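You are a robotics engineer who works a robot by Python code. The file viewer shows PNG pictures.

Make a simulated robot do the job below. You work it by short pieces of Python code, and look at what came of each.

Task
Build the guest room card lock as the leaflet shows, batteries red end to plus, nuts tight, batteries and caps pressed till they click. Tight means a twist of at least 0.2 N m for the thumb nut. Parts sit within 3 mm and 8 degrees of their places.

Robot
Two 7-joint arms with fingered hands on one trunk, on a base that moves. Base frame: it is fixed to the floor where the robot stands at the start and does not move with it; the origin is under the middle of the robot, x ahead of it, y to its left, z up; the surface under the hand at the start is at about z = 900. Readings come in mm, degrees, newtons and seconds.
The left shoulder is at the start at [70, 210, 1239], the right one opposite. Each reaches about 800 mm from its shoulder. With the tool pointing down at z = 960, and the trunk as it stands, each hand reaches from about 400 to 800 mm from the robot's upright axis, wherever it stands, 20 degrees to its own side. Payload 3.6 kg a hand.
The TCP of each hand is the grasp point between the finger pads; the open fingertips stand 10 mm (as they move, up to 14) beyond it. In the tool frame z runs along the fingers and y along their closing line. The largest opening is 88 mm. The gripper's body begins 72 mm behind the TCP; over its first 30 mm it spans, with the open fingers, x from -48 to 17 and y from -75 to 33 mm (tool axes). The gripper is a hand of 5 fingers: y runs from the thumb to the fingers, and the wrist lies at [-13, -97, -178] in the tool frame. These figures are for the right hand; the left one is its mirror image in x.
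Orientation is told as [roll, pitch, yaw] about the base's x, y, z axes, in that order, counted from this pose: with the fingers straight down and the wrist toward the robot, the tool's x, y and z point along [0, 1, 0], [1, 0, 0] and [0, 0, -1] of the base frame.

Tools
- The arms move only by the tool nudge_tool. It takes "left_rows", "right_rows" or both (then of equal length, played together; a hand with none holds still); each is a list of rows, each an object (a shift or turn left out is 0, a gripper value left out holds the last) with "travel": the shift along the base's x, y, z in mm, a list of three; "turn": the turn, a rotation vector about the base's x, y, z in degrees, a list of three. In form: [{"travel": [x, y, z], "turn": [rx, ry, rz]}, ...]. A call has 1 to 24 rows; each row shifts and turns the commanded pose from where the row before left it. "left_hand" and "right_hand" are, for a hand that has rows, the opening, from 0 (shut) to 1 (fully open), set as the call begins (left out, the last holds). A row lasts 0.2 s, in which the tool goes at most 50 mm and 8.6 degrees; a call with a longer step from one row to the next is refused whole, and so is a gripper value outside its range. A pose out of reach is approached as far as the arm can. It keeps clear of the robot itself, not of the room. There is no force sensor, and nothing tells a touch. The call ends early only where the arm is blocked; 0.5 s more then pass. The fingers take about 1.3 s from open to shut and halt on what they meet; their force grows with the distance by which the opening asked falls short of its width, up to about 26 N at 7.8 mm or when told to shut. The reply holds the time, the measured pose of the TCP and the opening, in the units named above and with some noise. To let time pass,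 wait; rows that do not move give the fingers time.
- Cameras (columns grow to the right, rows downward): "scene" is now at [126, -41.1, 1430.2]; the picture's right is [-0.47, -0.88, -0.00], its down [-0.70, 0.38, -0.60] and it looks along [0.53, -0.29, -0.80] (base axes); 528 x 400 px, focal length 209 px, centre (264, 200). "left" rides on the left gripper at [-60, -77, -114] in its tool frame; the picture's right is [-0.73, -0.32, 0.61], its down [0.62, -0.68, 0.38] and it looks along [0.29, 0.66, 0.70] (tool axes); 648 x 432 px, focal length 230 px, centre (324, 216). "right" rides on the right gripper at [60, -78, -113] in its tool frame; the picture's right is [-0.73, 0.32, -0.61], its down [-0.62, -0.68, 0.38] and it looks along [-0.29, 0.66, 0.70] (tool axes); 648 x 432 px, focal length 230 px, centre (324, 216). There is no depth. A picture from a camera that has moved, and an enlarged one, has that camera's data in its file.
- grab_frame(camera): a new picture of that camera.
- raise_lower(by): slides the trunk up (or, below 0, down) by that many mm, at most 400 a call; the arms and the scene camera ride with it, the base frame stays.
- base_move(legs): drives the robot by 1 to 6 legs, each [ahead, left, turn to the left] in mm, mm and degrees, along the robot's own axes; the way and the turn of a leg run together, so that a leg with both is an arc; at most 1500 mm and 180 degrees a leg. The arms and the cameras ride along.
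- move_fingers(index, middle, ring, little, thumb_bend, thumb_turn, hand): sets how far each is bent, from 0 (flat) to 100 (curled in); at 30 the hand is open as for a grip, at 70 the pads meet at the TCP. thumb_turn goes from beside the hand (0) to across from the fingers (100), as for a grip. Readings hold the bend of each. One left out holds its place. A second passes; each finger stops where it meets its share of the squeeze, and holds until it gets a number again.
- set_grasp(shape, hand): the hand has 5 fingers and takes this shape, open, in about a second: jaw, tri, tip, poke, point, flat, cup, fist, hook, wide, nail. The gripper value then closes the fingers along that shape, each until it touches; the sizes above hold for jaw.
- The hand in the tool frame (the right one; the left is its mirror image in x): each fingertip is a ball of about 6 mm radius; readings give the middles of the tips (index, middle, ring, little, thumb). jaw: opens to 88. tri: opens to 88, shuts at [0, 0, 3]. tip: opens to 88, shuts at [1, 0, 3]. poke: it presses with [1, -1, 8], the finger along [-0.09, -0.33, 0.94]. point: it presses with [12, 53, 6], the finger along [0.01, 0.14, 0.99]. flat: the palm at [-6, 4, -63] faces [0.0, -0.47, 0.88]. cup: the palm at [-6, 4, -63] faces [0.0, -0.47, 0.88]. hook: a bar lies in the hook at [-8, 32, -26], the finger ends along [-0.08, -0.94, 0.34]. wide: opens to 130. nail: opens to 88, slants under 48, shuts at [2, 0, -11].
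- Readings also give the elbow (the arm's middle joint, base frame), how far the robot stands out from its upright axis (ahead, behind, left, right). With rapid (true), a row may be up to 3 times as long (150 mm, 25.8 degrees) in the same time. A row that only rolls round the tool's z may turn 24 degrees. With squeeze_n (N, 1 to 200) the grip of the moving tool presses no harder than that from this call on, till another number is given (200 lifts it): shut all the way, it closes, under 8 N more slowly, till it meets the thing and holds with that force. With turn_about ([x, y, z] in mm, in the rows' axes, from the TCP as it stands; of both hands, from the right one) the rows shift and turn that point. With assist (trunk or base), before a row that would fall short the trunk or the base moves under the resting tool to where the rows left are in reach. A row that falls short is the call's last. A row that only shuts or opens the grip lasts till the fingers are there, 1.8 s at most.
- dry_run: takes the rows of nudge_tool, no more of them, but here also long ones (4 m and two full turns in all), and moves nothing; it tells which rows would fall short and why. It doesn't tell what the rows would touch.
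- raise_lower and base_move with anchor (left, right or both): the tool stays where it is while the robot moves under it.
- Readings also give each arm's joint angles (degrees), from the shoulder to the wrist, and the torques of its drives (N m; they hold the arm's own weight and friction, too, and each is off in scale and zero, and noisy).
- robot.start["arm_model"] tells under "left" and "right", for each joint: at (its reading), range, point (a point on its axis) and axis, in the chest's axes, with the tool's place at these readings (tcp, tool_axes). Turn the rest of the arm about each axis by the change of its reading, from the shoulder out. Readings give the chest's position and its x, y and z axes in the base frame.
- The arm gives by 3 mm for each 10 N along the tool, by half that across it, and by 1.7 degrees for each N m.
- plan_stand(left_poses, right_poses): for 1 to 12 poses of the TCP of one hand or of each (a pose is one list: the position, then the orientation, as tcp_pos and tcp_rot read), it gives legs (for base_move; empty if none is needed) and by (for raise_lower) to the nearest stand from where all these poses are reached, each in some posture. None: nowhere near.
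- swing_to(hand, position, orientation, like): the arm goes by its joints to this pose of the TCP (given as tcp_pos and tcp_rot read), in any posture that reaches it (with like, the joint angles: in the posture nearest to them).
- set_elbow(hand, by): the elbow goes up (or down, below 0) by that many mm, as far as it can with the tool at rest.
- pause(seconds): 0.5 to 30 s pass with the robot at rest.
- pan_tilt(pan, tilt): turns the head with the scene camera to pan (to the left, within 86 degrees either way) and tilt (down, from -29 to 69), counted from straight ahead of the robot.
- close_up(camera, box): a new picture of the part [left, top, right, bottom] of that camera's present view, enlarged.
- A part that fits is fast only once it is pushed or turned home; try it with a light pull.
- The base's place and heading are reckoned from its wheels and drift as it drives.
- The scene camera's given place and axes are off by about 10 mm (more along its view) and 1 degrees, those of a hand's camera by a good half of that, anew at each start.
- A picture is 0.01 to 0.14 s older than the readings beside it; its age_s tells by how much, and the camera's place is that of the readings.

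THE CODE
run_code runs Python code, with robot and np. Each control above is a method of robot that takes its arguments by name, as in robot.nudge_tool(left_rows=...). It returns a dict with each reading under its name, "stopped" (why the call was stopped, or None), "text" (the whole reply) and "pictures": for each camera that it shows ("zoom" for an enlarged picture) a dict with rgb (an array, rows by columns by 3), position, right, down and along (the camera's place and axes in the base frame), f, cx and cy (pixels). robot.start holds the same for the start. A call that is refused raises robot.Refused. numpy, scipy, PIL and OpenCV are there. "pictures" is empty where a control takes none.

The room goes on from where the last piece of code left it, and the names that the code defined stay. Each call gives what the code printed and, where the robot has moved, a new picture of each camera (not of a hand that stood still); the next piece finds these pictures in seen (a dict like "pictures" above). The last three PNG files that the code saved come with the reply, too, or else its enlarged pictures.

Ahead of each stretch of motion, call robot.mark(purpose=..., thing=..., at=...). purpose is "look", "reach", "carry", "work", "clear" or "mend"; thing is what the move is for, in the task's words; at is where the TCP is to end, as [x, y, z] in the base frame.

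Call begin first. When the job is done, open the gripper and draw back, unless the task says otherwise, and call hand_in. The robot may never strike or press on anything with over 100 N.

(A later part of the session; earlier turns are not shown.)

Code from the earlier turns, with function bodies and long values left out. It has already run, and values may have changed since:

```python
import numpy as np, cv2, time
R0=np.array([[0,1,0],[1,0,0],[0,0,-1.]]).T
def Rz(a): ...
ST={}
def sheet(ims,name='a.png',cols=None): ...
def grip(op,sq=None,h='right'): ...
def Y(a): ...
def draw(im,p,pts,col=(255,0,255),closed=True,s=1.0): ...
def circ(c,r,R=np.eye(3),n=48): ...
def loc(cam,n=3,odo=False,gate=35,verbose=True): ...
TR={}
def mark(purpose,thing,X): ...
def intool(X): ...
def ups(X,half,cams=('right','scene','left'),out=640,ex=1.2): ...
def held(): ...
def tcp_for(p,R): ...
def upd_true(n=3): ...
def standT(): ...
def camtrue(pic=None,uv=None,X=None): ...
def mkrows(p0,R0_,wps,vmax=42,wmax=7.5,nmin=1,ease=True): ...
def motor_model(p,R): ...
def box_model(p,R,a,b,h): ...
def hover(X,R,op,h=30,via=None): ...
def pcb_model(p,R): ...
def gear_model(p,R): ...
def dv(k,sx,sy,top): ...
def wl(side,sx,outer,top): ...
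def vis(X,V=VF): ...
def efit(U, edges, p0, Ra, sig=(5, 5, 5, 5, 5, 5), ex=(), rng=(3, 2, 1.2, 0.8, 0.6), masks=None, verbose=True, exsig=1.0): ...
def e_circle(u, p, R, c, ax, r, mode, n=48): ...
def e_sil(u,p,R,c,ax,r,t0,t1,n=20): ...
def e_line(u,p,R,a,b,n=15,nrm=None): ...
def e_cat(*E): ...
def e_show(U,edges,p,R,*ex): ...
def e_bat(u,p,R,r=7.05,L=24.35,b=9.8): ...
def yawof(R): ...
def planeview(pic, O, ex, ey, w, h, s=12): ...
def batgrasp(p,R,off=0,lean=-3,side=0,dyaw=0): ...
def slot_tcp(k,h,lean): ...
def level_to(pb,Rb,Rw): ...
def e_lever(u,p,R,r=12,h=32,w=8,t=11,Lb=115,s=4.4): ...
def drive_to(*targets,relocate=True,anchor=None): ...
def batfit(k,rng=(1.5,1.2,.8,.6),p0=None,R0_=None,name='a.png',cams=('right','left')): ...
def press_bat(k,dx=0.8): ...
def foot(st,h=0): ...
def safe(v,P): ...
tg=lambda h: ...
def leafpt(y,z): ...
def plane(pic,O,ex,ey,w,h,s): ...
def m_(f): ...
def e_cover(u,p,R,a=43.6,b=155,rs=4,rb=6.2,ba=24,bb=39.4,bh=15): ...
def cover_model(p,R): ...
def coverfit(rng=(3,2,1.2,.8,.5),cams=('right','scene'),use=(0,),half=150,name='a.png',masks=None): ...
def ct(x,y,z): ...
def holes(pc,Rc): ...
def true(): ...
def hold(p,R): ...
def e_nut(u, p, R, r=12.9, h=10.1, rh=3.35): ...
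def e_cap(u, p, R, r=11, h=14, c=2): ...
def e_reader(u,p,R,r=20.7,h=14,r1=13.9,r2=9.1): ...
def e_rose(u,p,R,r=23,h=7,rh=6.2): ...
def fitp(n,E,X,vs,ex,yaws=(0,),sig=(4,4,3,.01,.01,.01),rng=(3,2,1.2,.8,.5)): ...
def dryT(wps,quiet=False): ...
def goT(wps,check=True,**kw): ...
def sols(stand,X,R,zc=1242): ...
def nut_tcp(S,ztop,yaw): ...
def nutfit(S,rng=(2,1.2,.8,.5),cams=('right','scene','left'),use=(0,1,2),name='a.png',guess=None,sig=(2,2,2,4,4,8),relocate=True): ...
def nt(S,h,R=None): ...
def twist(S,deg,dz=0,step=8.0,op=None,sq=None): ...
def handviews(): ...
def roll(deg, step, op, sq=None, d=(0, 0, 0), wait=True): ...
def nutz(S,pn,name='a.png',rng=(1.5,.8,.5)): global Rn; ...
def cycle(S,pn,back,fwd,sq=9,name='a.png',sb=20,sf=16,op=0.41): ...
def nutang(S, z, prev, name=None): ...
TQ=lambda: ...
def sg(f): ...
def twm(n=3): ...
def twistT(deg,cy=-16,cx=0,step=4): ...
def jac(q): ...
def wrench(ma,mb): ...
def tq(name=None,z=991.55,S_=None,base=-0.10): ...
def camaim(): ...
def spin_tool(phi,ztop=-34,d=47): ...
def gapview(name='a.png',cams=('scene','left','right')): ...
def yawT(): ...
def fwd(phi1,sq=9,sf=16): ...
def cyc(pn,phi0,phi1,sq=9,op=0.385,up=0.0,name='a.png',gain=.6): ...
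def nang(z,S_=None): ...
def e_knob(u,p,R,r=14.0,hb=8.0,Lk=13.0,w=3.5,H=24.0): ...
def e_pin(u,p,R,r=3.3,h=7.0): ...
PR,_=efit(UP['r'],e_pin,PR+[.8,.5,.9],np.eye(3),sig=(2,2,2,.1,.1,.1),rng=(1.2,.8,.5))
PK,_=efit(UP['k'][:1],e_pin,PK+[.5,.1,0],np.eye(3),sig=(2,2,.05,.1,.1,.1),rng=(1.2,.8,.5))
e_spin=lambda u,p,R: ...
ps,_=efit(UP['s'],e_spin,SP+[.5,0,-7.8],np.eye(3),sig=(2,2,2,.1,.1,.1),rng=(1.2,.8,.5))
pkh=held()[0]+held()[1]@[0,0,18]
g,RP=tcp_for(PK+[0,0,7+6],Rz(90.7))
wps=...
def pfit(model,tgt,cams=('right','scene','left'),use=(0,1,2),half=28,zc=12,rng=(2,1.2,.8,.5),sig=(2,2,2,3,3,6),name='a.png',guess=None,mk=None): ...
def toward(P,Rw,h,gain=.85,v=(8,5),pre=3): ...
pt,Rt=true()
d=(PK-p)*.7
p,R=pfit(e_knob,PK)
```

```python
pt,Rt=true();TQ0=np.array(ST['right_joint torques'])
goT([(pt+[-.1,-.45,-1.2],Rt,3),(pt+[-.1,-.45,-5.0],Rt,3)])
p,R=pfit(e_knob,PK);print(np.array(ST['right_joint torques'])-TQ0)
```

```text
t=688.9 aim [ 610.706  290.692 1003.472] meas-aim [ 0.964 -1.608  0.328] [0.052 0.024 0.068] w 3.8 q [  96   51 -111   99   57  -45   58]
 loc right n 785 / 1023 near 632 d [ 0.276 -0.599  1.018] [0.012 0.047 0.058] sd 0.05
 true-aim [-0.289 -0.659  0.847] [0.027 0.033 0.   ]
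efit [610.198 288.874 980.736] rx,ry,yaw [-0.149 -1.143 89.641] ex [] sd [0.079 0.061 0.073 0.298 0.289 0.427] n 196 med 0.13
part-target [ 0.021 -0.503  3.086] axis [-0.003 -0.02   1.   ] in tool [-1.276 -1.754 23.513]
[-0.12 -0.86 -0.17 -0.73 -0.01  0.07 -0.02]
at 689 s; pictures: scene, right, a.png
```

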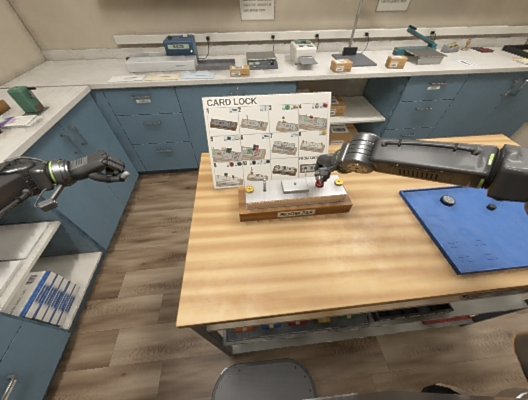

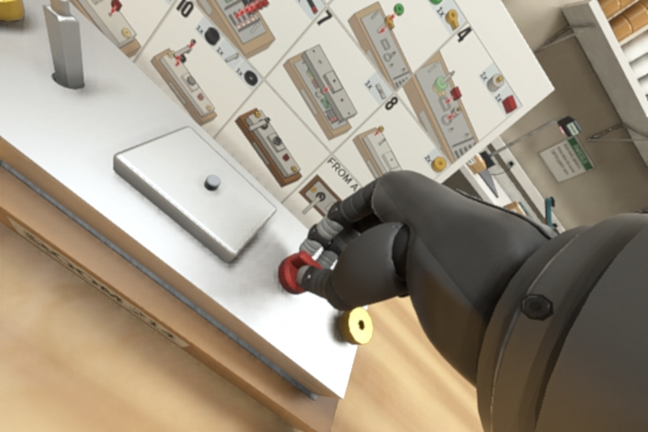

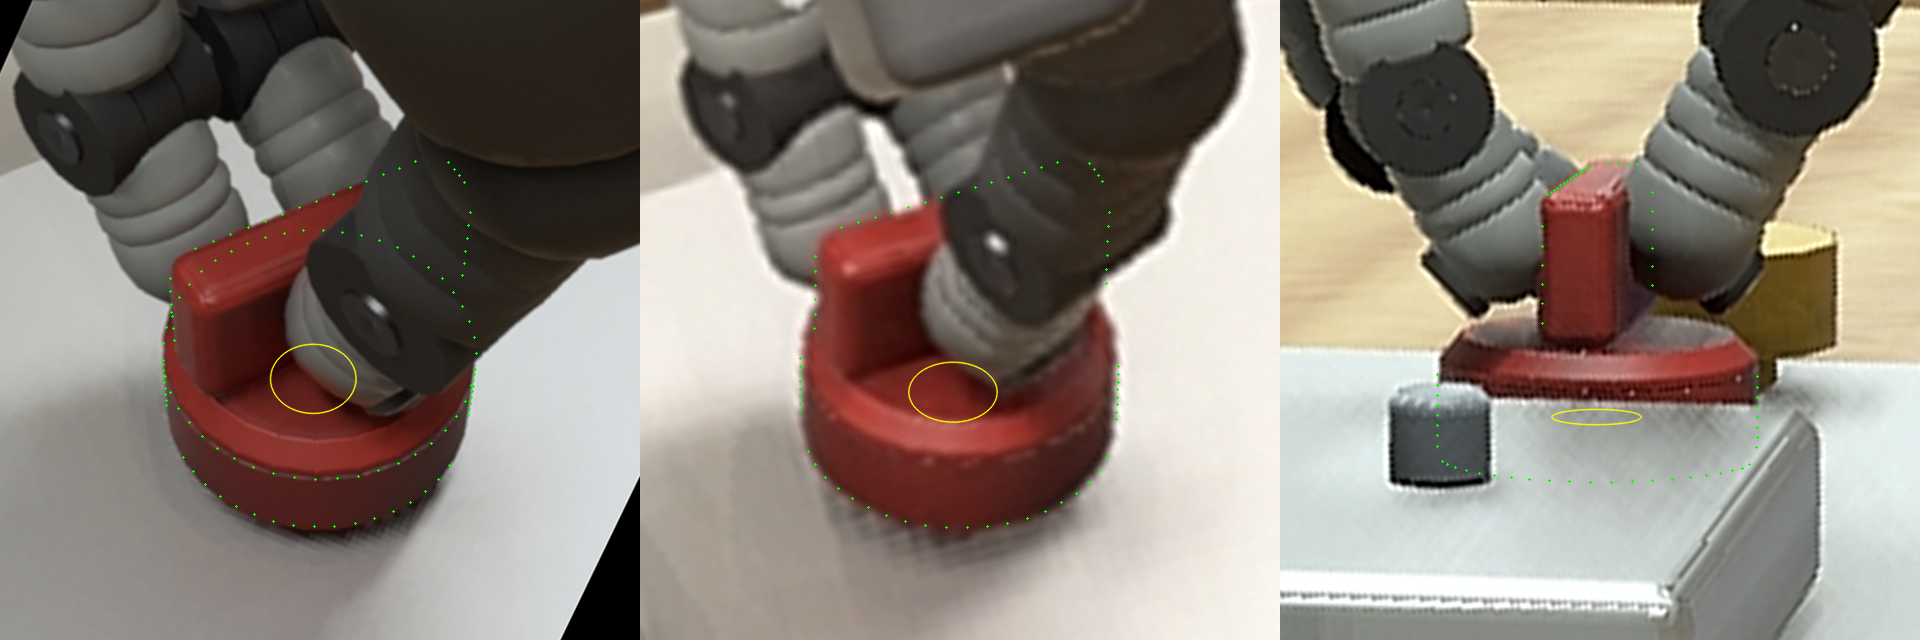

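```python
hold(p,R)
mark('work','red knob: press home',true()[0]-[0,0,5])
pt,Rt=true()
goT([(pt+[0,.35,-4.2],Rt,3)])
p,R=pfit(e_knob,PK,guess=(PK+[0,-.2,1.2],R),use=(0,1),rng=(2.5,1.5,.8,.5));print(np.array(ST['right_joint torques'])-TQ0,ST['right_fingertips'])
```

```text
t=689.5 aim [ 610.417  290.382 1000.119] meas-aim [ 0.167 -0.62   1.281] [-0.074 -0.021 -0.038] w 3.9 q [  96   51 -111   99   56  -45   58]
 loc right n 772 / 985 near 614 d [-0.384 -0.754  1.234] [ 0.005  0.06  -0.063] sd 0.05
 true-aim [-0.529  0.111  1.843] [-0.024 -0.067  0.015]
efit [609.992 289.154 978.249] rx,ry,yaw [ 0.325 -2.451 95.274] ex [] sd [0.154 0.096 0.209 0.355 0.329 0.616] n 154 med 0.10
part-target [-0.185 -0.224  0.599] axis [ 0.01  -0.042  0.999] in tool [-1.484 -1.491 23.658]
[-1.34 -0.73 -0.5  -0.62  0.19 -0.04 -0.04] [[7.0, 7.0, 3.4], [-7.0, 6.6, 2.5], [-21.2, -3.1, -54.2], [-31.3, -4.8, -58.3], [-1.2, -8.9, 2.5]]
at 689 s; pictures: scene, a.png
```

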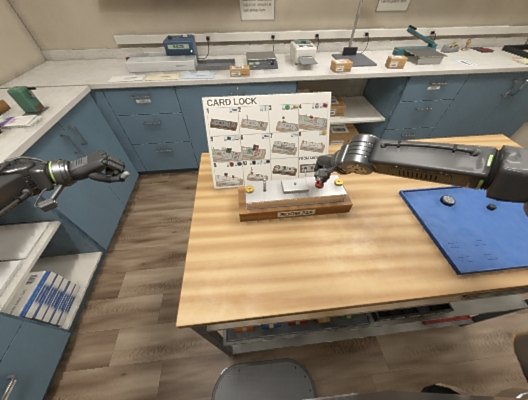

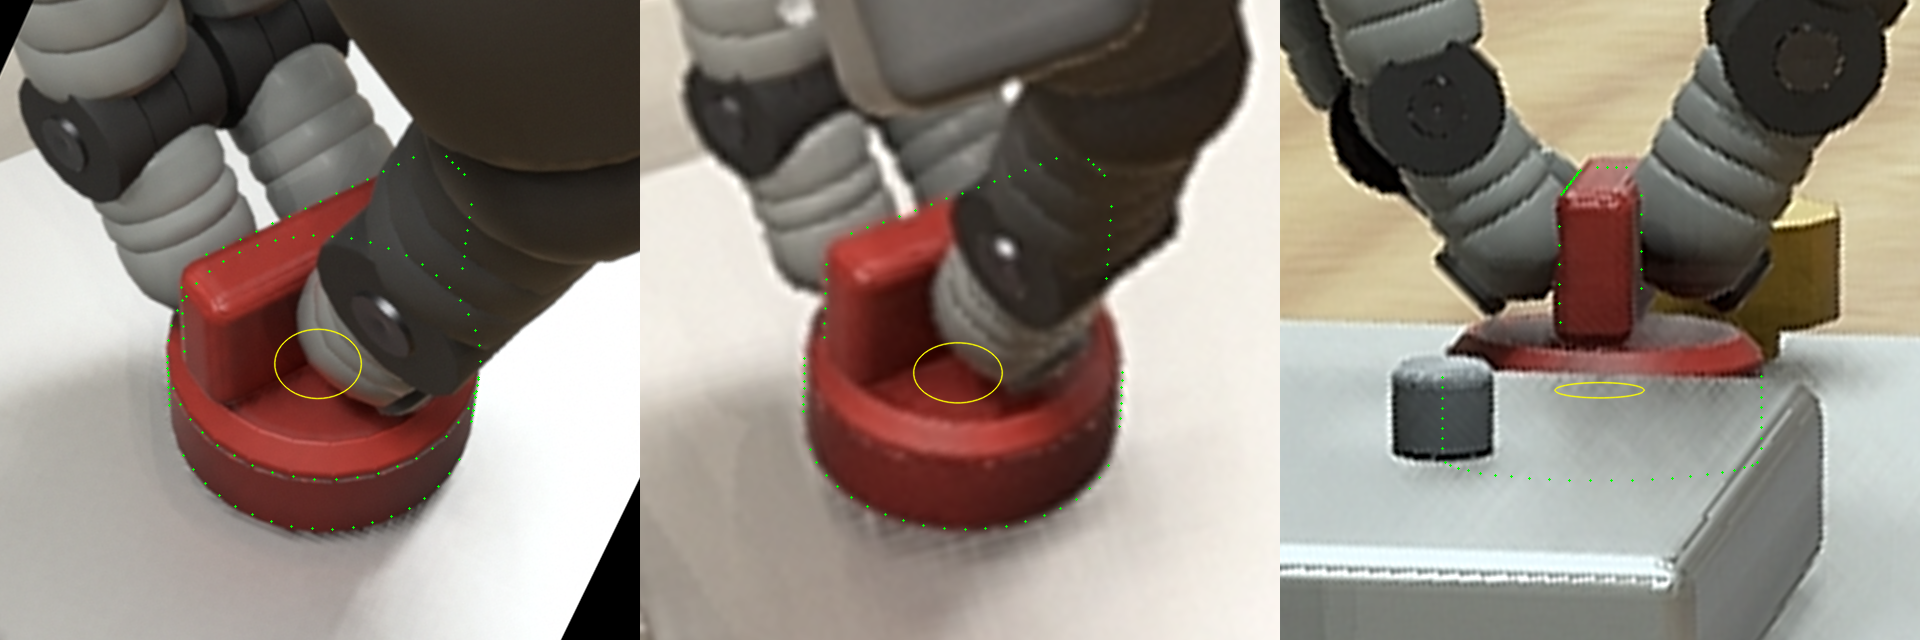

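```python
pt,Rt=true();R1=Rz(-4.3)@Rt;c=np.r_[PK[:2],pt[2]];p1=c+Rz(-4.3)@(pt-c)
goT([(p1+[0,0,.5],R1,4),(p1+[0,0,-6.0],R1,2.5)])
keep=dict(TR)
p,R=pfit(e_knob,PK,guess=(PK+[0,0,.3],Rz(91)),use=(0,1,2),rng=(2.5,1.5,.8,.5),sig=(2,2,2,1,1,6));print(np.array(ST['right_joint torques'])-TQ0,ST['right_fingertips'])
```

```text
t=690.6 aim [609.972 290.512 995.962] meas-aim [1.314 0.875 2.438] [-0.031 -0.25   0.347] w 4.9 q [  95   50 -110   99   53  -48   64]
 loc right n 692 / 914 near 549 d [-0.285 -0.524  0.892] [-0.045 -0.014 -0.026] sd 0.05
 true-aim [0.21  0.736 3.068] [-0.022 -0.324  0.362]
efit [610.427 289.208 977.177] rx,ry,yaw [ 0.438 -1.182 94.78 ] ex [] sd [0.072 0.06  0.076 0.235 0.284 0.295] n 210 med 0.11
part-target [ 0.25  -0.17  -0.473] axis [ 0.009 -0.02   1.   ] in tool [-2.167 -1.309 21.803]
[-8.42  0.27 -3.36  0.94  1.   -0.62 -0.03] [[7.4, 6.0, 2.2], [-7.0, 6.6, 2.5], [-21.2, -3.1, -54.2], [-31.3, -4.8, -58.3], [-0.1, -7.4, 2.4]]
at 691 s; pictures: scene, right, a.png
```

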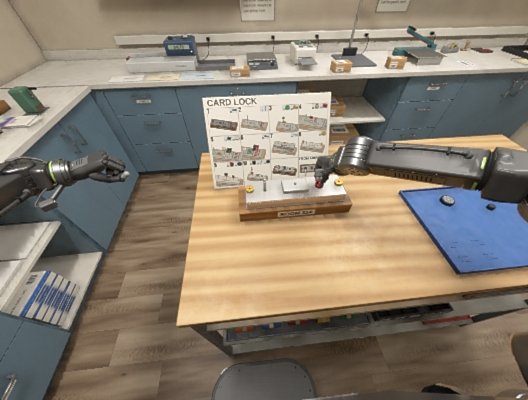

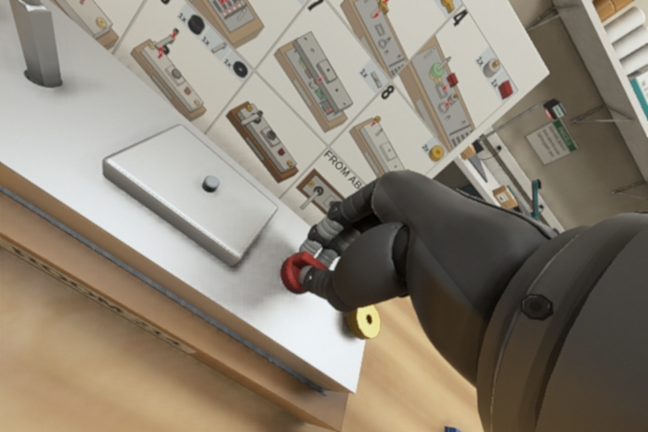

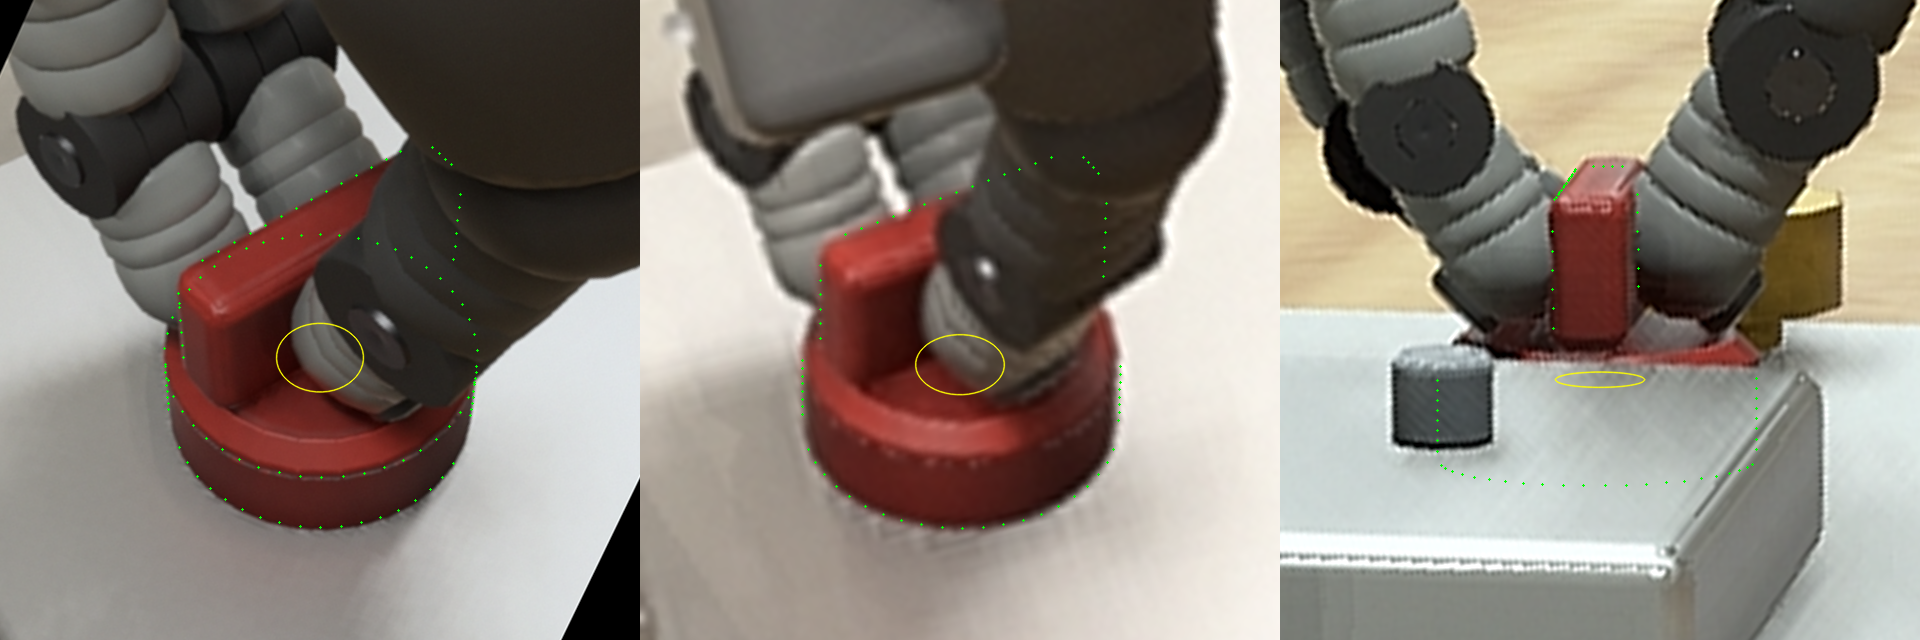

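```python
pt,Rt=true()   # deflected pose
zk=lambda:None
goT([(pt+[0,0,-2.5],Rt,3)]);print('press',np.array(ST['right_joint torques'])-TQ0)
mark('work','red knob: light pull',pt+[0,0,3])
goT([(pt+[0,0,-2.5+9.5],Rt,4)])
p,R=pfit(e_knob,PK,guess=(PK+[0,0,.3],Rz(93)),use=(0,1,2),rng=(2.5,1.5,.8,.5),sig=(2,2,2,1,1,6));print(np.array(ST['right_joint torques'])-TQ0,ST['right_fingertips'],true()[0])
```

```text
t=691.2 aim [610.182 291.248 996.53 ] meas-aim [1.071 0.233 1.67 ] [ 0.102 -0.12  -0.009] w 5.0 q [  95   50 -110   99   53  -48   64]
press [-10.51  -1.49  -4.23   0.62   1.33  -0.71  -0.08]
t=692.1 aim [ 610.182  291.248 1006.03 ] meas-aim [ 0.841 -1.226 -5.33 ] [-0.02   0.273 -0.016] w 3.2 q [  95   50 -110   99   54  -48   63]
 loc right n 675 / 903 near 524 d [0.099 0.981 0.354] [-0.002 -0.023  0.019] sd 0.05
 true-aim [ 0.663 -0.511 -5.714] [-0.     0.246 -0.046]
efit [610.368 289.163 977.603] rx,ry,yaw [-0.067 -0.206 94.134] ex [] sd [0.073 0.064 0.072 0.236 0.283 0.367] n 212 med 0.13
part-target [ 0.191 -0.214 -0.047] axis [-0.001 -0.004  1.   ] in tool [-1.671 -1.96  22.626]
[ 0.7   0.23 -0.08 -0.08  0.16 -0.05  0.  ] [[7.4, 6.0, 2.2], [-6.2, 5.7, 3.2], [-21.2, -3.1, -54.2], [-31.3, -4.8, -58.3], [0.3, -8.4, 1.6]] [ 610.845  290.737 1000.316]
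at 692 s; pictures: scene, a.png
```

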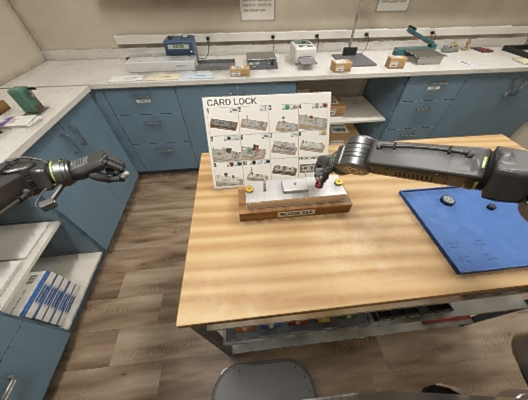

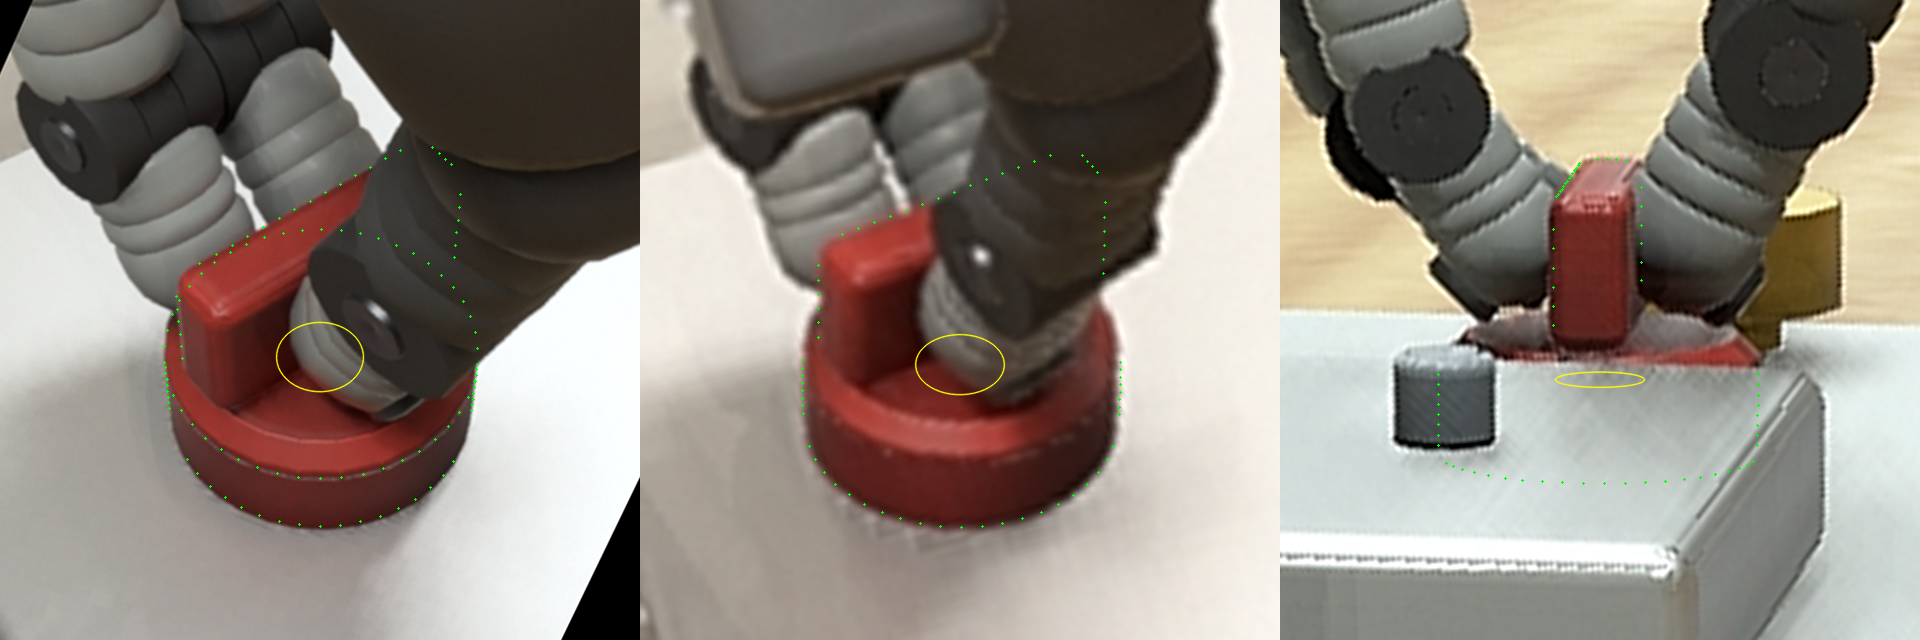

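```python
pt,Rt=true()
goT([(pt+[0,0,2.5],Rt,3)])
p,R=pfit(e_knob,PK,guess=(PK+[0,0,.5],Rz(93)),use=(0,1,2),rng=(2.5,1.5,.8,.5),sig=(2,2,2,1,1,6));print(np.array(ST['right_joint torques'])-TQ0,ST['right_fingertips'],true()[0])
```

```text
t=692.6 aim [ 610.845  290.737 1002.816] meas-aim [-0.219  0.418 -1.716] [-0.031  0.227 -0.07 ] w 3.2 q [  95   51 -110  100   54  -48   63]
 loc right n 667 / 882 near 531 d [-0.154 -0.326  1.352] [-0.056 -0.052  0.057] sd 0.05
 true-aim [-0.359  0.01  -1.734] [-0.049  0.049  0.039]
efit [609.901 289.494 978.059] rx,ry,yaw [ 0.191 -1.415 94.204] ex [] sd [0.069 0.061 0.07  0.231 0.256 0.401] n 212 med 0.11
part-target [-0.276  0.116  0.408] axis [ 0.005 -0.024  1.   ] in tool [-1.328 -2.049 22.936]
[ 3.06 -0.1   1.14  0.44  0.    0.24  0.05] [[7.7, 7.3, 3.4], [-5.9, 5.7, 4.3], [-21.2, -3.1, -54.2], [-31.3, -4.8, -58.3], [0.3, -8.4, 1.6]] [ 610.486  290.747 1001.083]
at 693 s; pictures: scene, a.png
```

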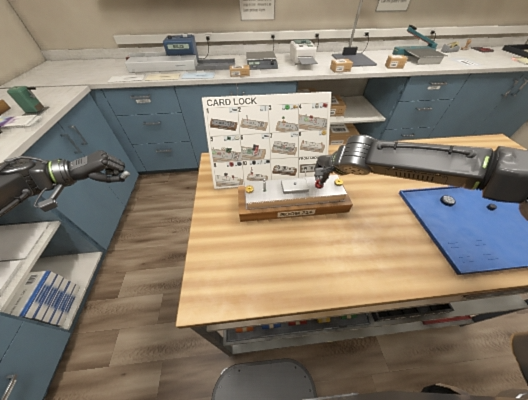

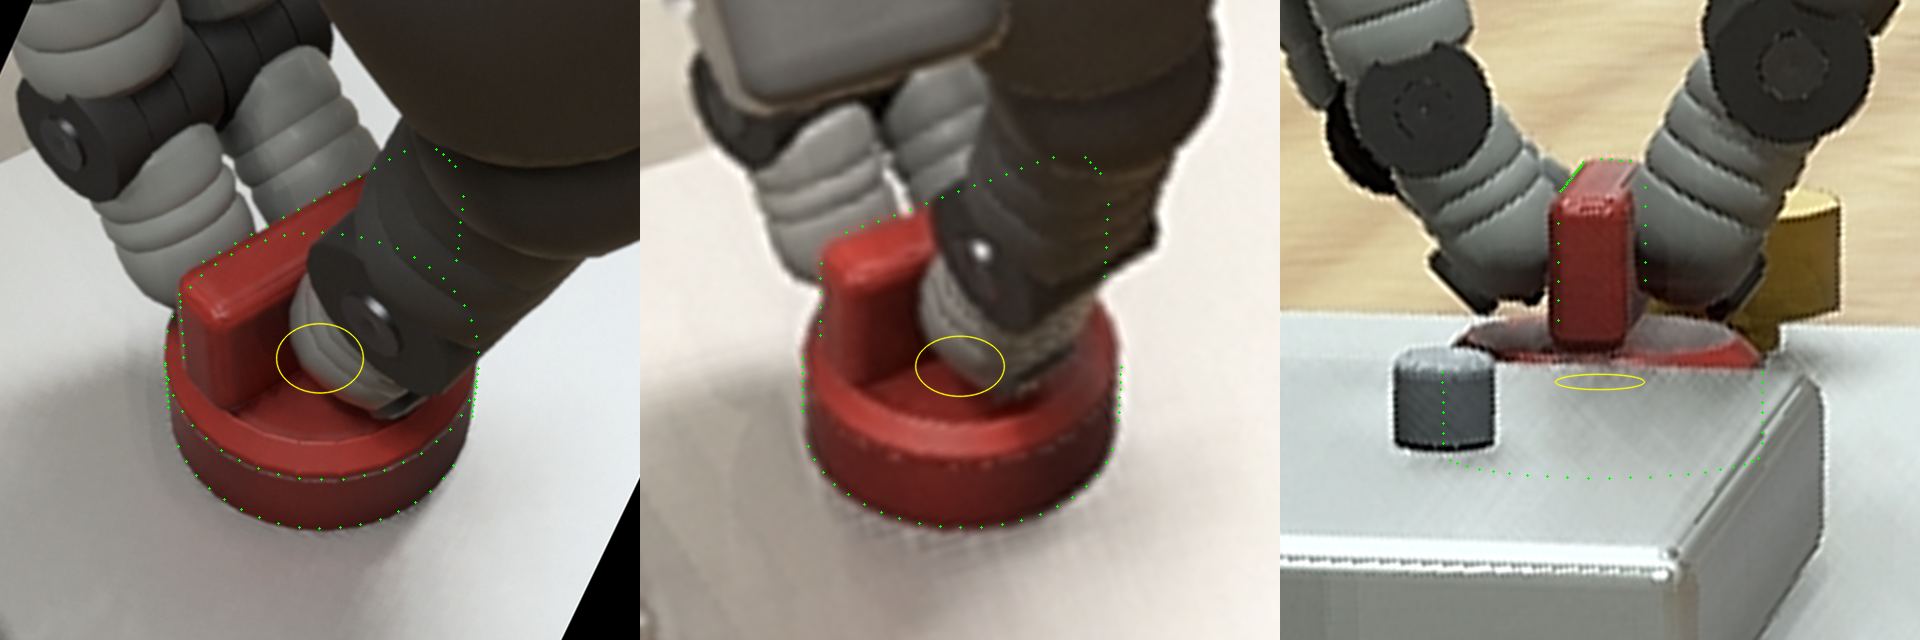

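```python
mark('clear','red knob',true()[0]+[0,0,30])
grip(0.25);upd_true(2)
RD=np.array([557.8,-157.9,906.8]);RR=Y(-42)
pt,Rt=true()
mark('reach','reader cap',RD+[0,0,13])
wps=[(pt+[0,0,22],Rt,22),(pt+[-8,-60,42],Y(-4),40),(np.array([570,20,1000.]),Y(-28),48),(RD+[0,8,62],RR,35),(RD+[0,0,35],RR,15)]
goT(wps[:1]) if False else None
goT(wps,op=0.62)
camtrue()
U=ups(RD+[0,0,6],32,cams=('right','scene','left'),out=640)
p,R=efit(U[:1],e_reader,RD,np.eye(3),sig=(3,3,.05,.3,.3,.1),rng=(2.5,1.5,.8,.5))
sheet(e_show(U,e_reader,p,R),'a.png',3);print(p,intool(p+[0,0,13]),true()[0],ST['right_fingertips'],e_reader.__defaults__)
```

```text
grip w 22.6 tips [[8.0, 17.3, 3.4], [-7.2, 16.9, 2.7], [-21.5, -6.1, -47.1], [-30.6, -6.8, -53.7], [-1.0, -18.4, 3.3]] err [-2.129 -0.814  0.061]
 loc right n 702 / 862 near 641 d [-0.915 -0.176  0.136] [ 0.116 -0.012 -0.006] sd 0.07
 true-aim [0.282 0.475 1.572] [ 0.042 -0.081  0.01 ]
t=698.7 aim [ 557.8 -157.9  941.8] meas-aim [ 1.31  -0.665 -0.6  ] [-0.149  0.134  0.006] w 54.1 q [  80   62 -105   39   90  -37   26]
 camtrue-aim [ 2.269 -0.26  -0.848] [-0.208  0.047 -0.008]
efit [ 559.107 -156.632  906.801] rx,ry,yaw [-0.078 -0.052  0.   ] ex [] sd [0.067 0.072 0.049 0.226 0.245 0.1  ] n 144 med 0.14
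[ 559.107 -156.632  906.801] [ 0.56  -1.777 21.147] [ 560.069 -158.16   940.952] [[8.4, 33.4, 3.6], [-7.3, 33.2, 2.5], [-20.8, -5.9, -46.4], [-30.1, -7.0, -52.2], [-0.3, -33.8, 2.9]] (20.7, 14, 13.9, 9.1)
at 699 s; pictures: scene, right, a.png
```

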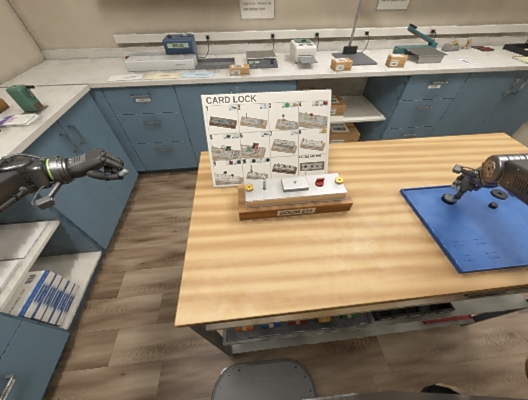

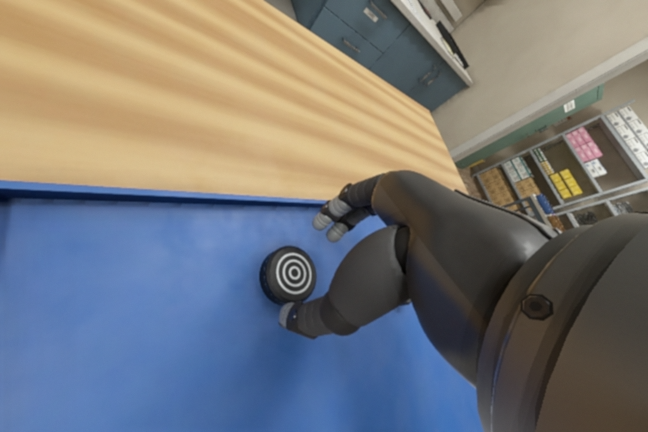

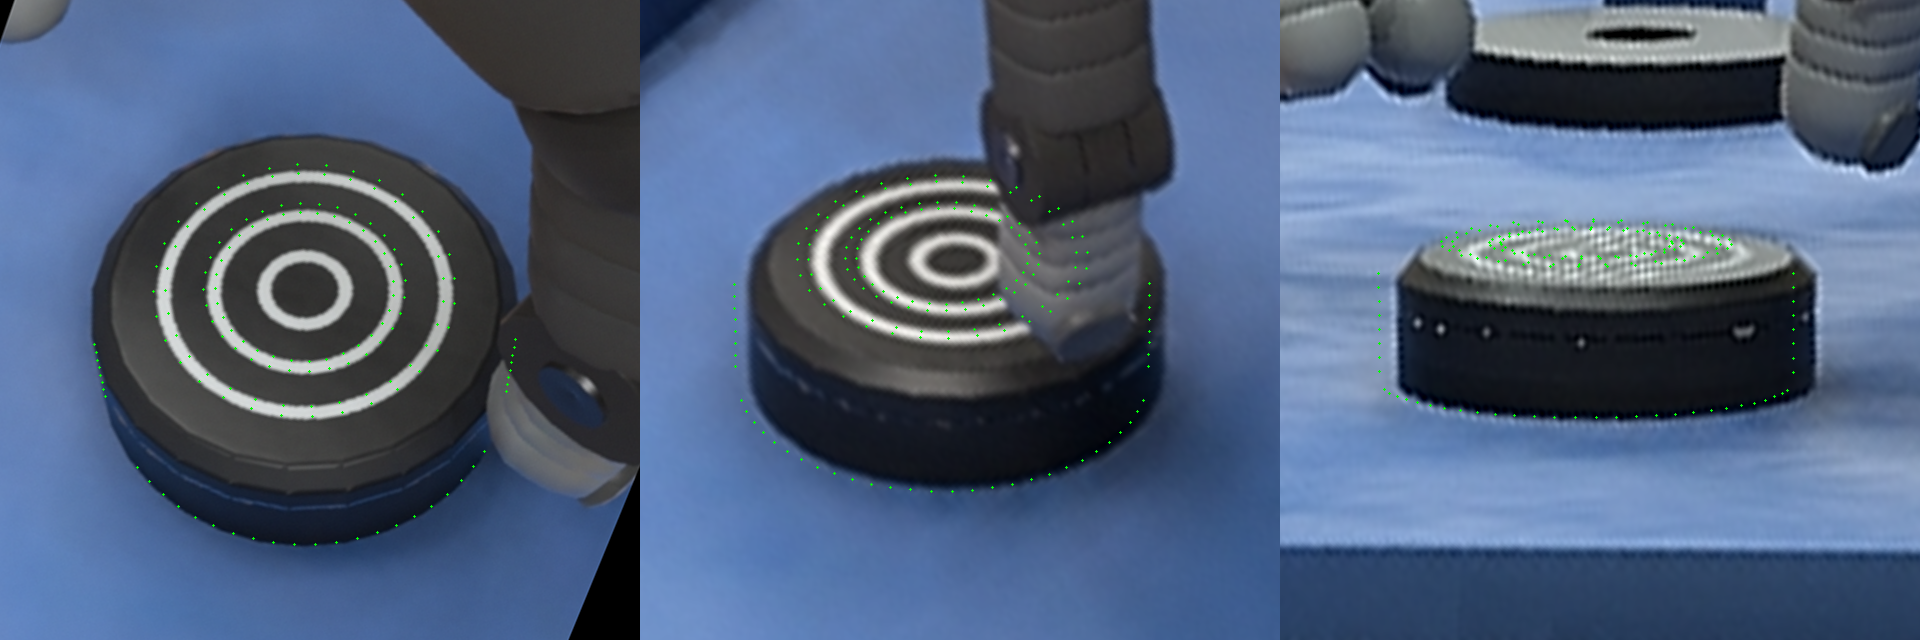

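```python
e_reader.__defaults__=(20.76,13.1,13.9,9.1)
p,R=efit(U[:1],e_reader,p,np.eye(3),sig=(3,3,.05,.3,.3,.1),rng=(1.5,.8,.5))
g=p+[0,0,12.0]-RR@np.array([-0.3,0,0])
goT([(g+[0,0,8],RR,18),(g,RR,7)])
camtrue();U=ups(p+[0,0,6],32,cams=('right','left'),out=640)
p,R=efit(U[:1],e_reader,p,np.eye(3),sig=(3,3,.05,.3,.3,.1),rng=(2.5,1.5,.8,.5))
sheet(e_show(U,e_reader,p,R),'a.png',2);print(p,intool(p),true()[0],ST['right_fingertips'])
```

```text
efit [ 559.054 -156.489  906.761] rx,ry,yaw [1.095 0.171 0.002] ex [] sd [0.059 0.064 0.049 0.221 0.249 0.1  ] n 160 med 0.18
t=699.7 aim [ 559.255 -156.266  918.761] meas-aim [-1.976 -0.397  1.339] [ 0.372 -0.335  0.006] w 54.1 q [  79   61 -109   38   94  -33   26]
 camtrue-aim [-1.394  1.47   1.27 ] [ 0.413 -0.317  0.072]
efit [ 559.298 -156.814  906.718] rx,ry,yaw [1.132 0.261 0.003] ex [] sd [0.056 0.066 0.049 0.207 0.238 0.1  ] n 167 med 0.17
[ 559.298 -156.814  906.718] [-0.66   2.427 13.306] [ 557.86  -154.797  920.031] [[8.4, 33.4, 3.6], [-7.3, 33.2, 2.5], [-20.8, -5.9, -46.4], [-30.1, -7.0, -52.2], [-0.3, -33.8, 2.9]]
at 700 s; pictures: scene, right, a.png
```

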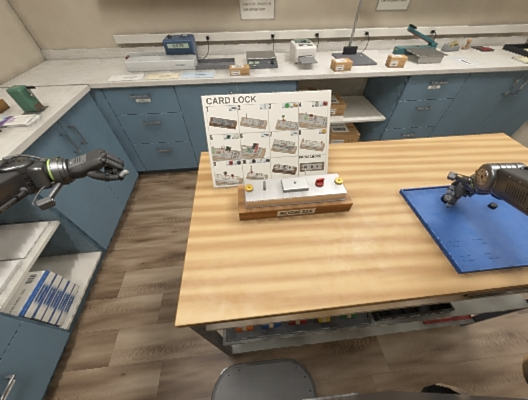

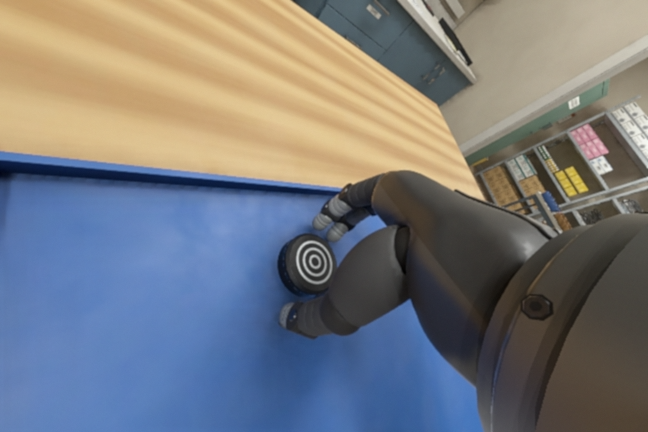

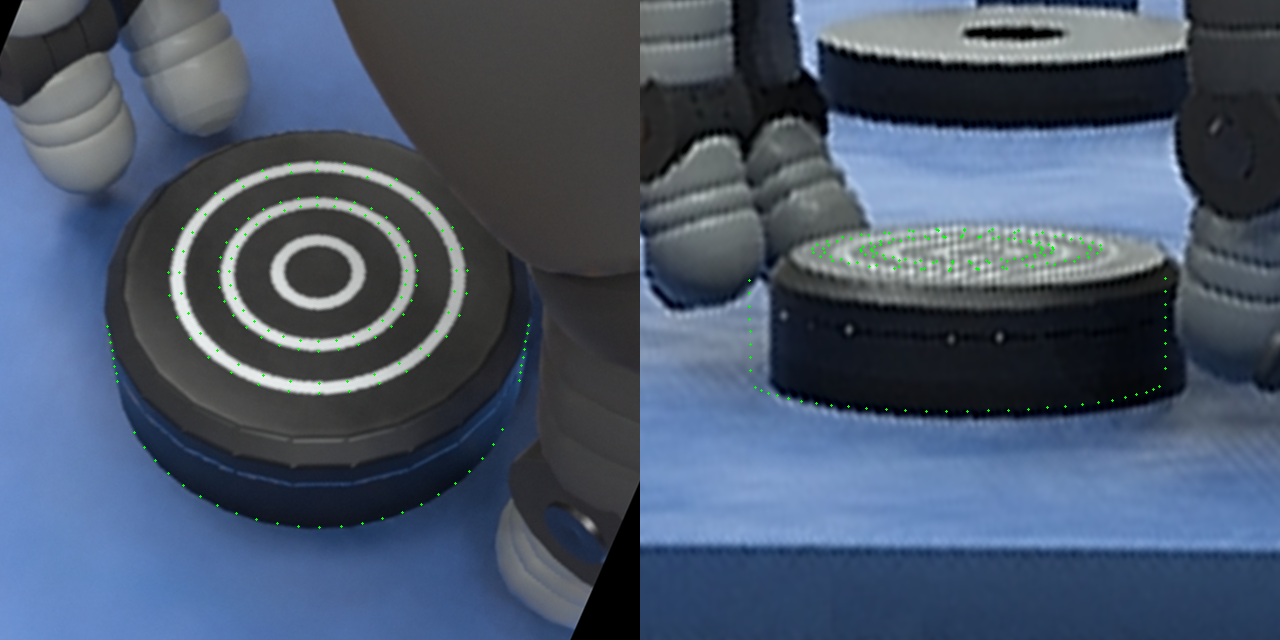

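```python
pt,Rt=true();d=Rt@np.array([-0.2,1.7,0])+[0,0,-1.3]
goT([(pt+d,Rt,3)])
grip(0,10)
mark('carry','reader cap',PR+[0,0,12])
pt,Rt=true();p0=p.copy()
goT([(pt+[0,0,14],Rt,10),(pt+[2,12,40],Rt,24)])
camtrue();pt2,Rt2=true()
U=ups(pt2+[0,0,-6],32,cams=('right','scene','left'),out=640)
e_reader.__defaults__=(20.76,13.5,13.9,9.1)
p,R=efit(U[:1],e_reader,pt2+[0,0,-12],np.eye(3),sig=(3,3,1,3,3,.1),rng=(2.5,1.5,.8,.5))
sheet(e_show(U,e_reader,p,R),'a.png',3);print(p,intool(p),R[:,2]);hold(p,R)
```

```text
t=700.3 aim [ 558.991 -156.081  918.728] meas-aim [-0.071 -0.431 -0.128] [-0.041 -0.017 -0.067] w 54.1 q [  78   60 -108   36   96  -33   24]
grip w 35.0 tips [[7.8, 23.3, 2.2], [-7.1, 23.4, 2.4], [-20.9, -5.8, -50.1], [-29.7, -6.5, -54.9], [0.1, -25.0, 2.6]] err [-0.856 -0.529  0.711]
t=703.3 aim [ 560.991 -144.081  958.728] meas-aim [-0.965 -1.977 -1.928] [-0.108 -0.092 -0.067] w 34.9 q [  86   66 -110   47   86  -38   33]
 camtrue-aim [-1.785 -1.157  0.184] [-0.159 -0.051 -0.036]
efit [ 558.87  -145.692  945.878] rx,ry,yaw [ 1.664 -1.445 -0.021] ex [] sd [0.1   0.201 0.23  0.3   0.388 0.1  ] n 155 med 0.10
[ 558.87  -145.692  945.878] [-0.661  0.03  13.03 ] [-0.025 -0.029  0.999]
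at 703 s; pictures: scene, right, a.png
```

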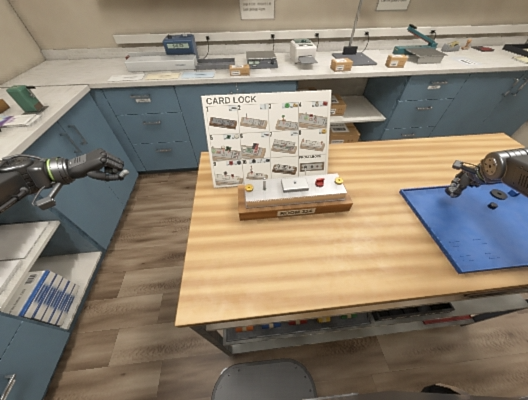

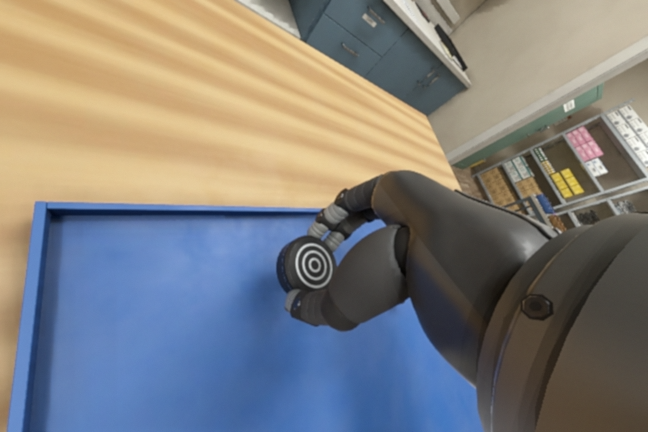

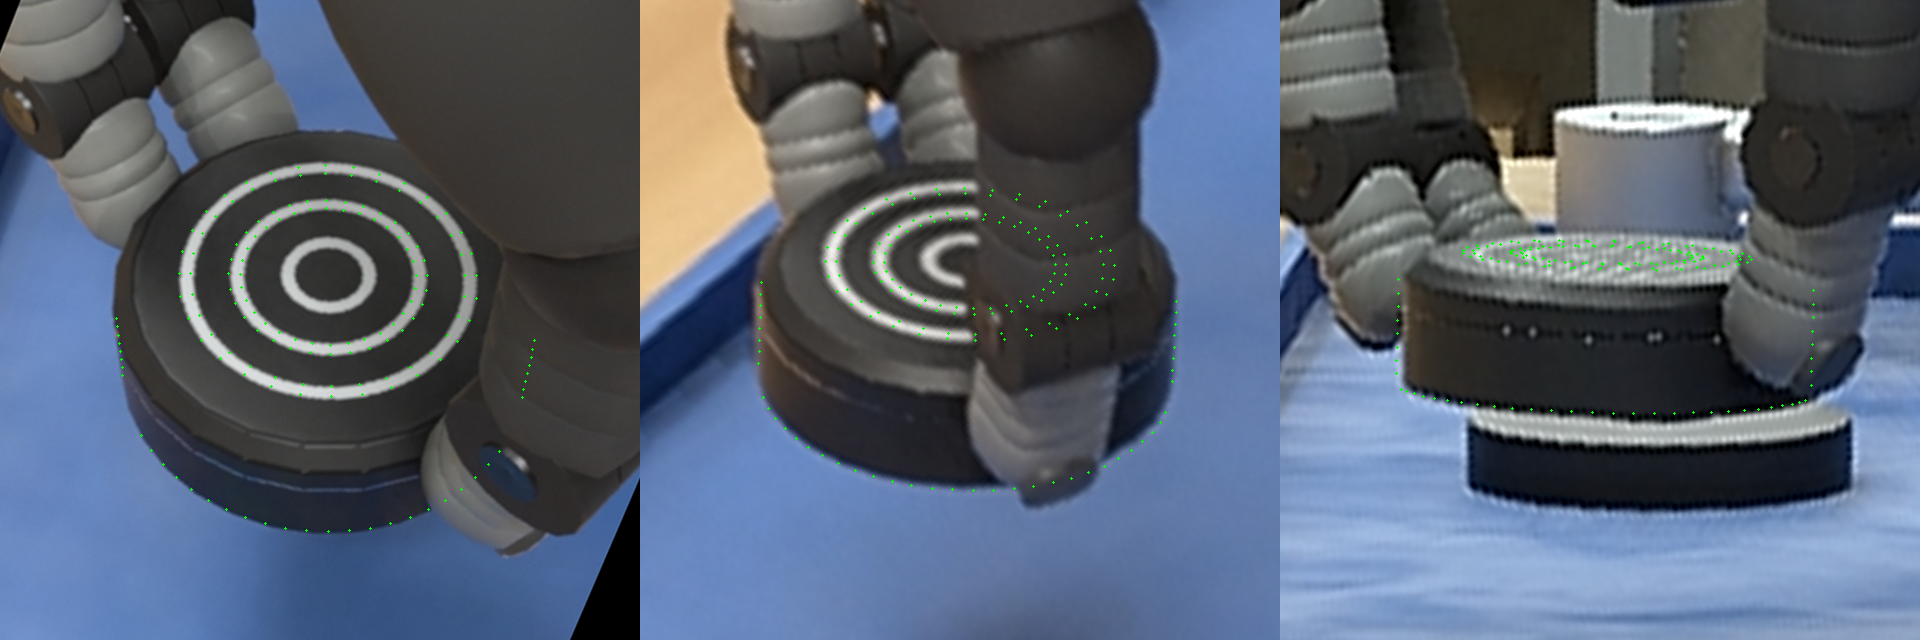

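```python
ph,Rh=held();Rw=Rz(42)
g,RP=tcp_for(PR+[0,0,7+6],Rw);print(g,yawof(RP@R0.T))
wps=[(np.array([568,20,1015.]),Y(-28),42),(np.array([598,290,1050.]),Y(-6),45),(g+[0,-4,22],RP,25),(g,RP,10)]
goT(wps)
p,R=pfit(e_reader,PR,half=32,zc=6,sig=(2,2,2,3,3,.1));hold(p,R)
```

```text
[ 608.892  370.501 1019.801] 0.04087226148776394
t=708.3 aim [ 608.892  370.501 1019.801] meas-aim [ 0.892 -1.021 -1.401] [-0.23   0.243 -0.635] w 33.9 q [  98   37 -109   98   58  -61   72]
 loc right n 700 / 959 near 603 d [ 0.535 -1.581 -0.257] [ 0.058 -0.002 -0.04 ] sd 0.06
 true-aim [ 0.586 -1.121 -0.501] [-0.095  0.181 -0.551]
efit [ 609.307  368.358 1006.413] rx,ry,yaw [-0.188  0.445 41.449] ex [] sd [0.044 0.038 0.029 0.129 0.148 0.1  ] n 439 med 0.11
part-target [ 0.353 -1.081 12.615] axis [0.004 0.008 1.   ] in tool [-0.605 -0.153 12.914]
at 708 s; pictures: scene, right, a.png
```

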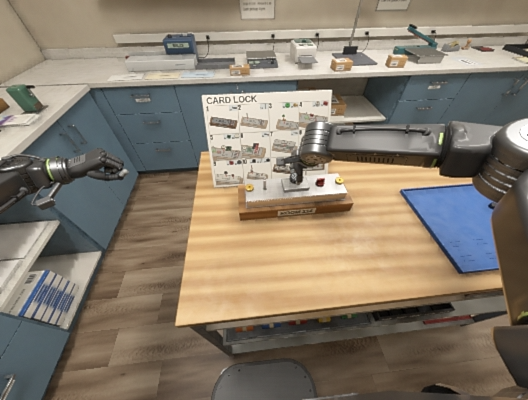

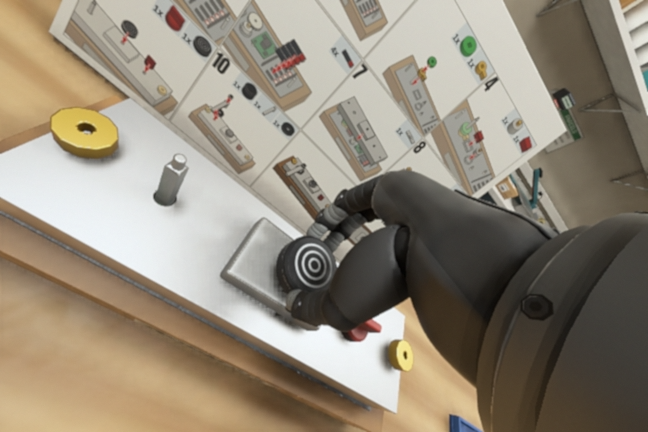

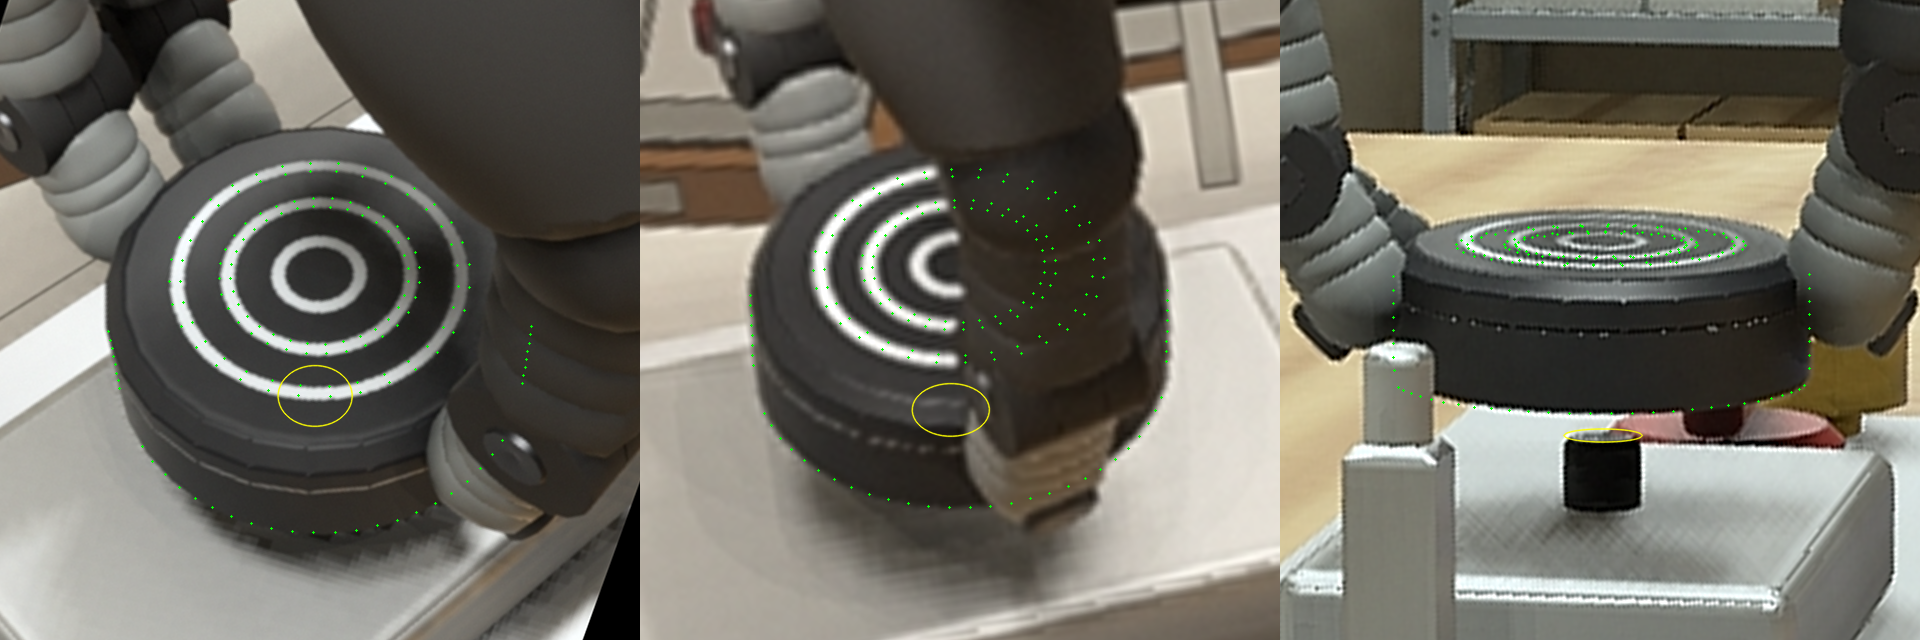

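```python
pt,Rt=true();d=(PR-p)*.8;d[2]=-4.6
goT([(pt+d*[1,1,.5],Rt,5),(pt+d,Rt,3)])
p,R=pfit(e_reader,PR,half=32,zc=6,sig=(2,2,2,3,3,.1));hold(p,R);TQ0=np.array(ST['right_joint torques'])
```

```text
t=709.1 aim [ 609.196  370.246 1014.701] meas-aim [ 0.262 -0.138  0.799] [-0.135  0.063 -0.085] w 33.9 q [  98   37 -109   97   58  -61   72]
 loc right n 671 / 889 near 614 d [-0.425 -0.637 -0.485] [-0.023 -0.007 -0.08 ] sd 0.06
 true-aim [ 0.625 -0.198  0.277] [-0.007  0.001  0.031]
efit [ 609.612  369.012 1002.095] rx,ry,yaw [-0.417  0.623 41.479] ex [] sd [0.045 0.038 0.03  0.132 0.152 0.1  ] n 447 med 0.13
part-target [ 0.657 -0.427  8.297] axis [0.003 0.013 1.   ] in tool [-0.617 -0.192 12.91 ]
at 709 s; pictures: scene, right, a.png
```

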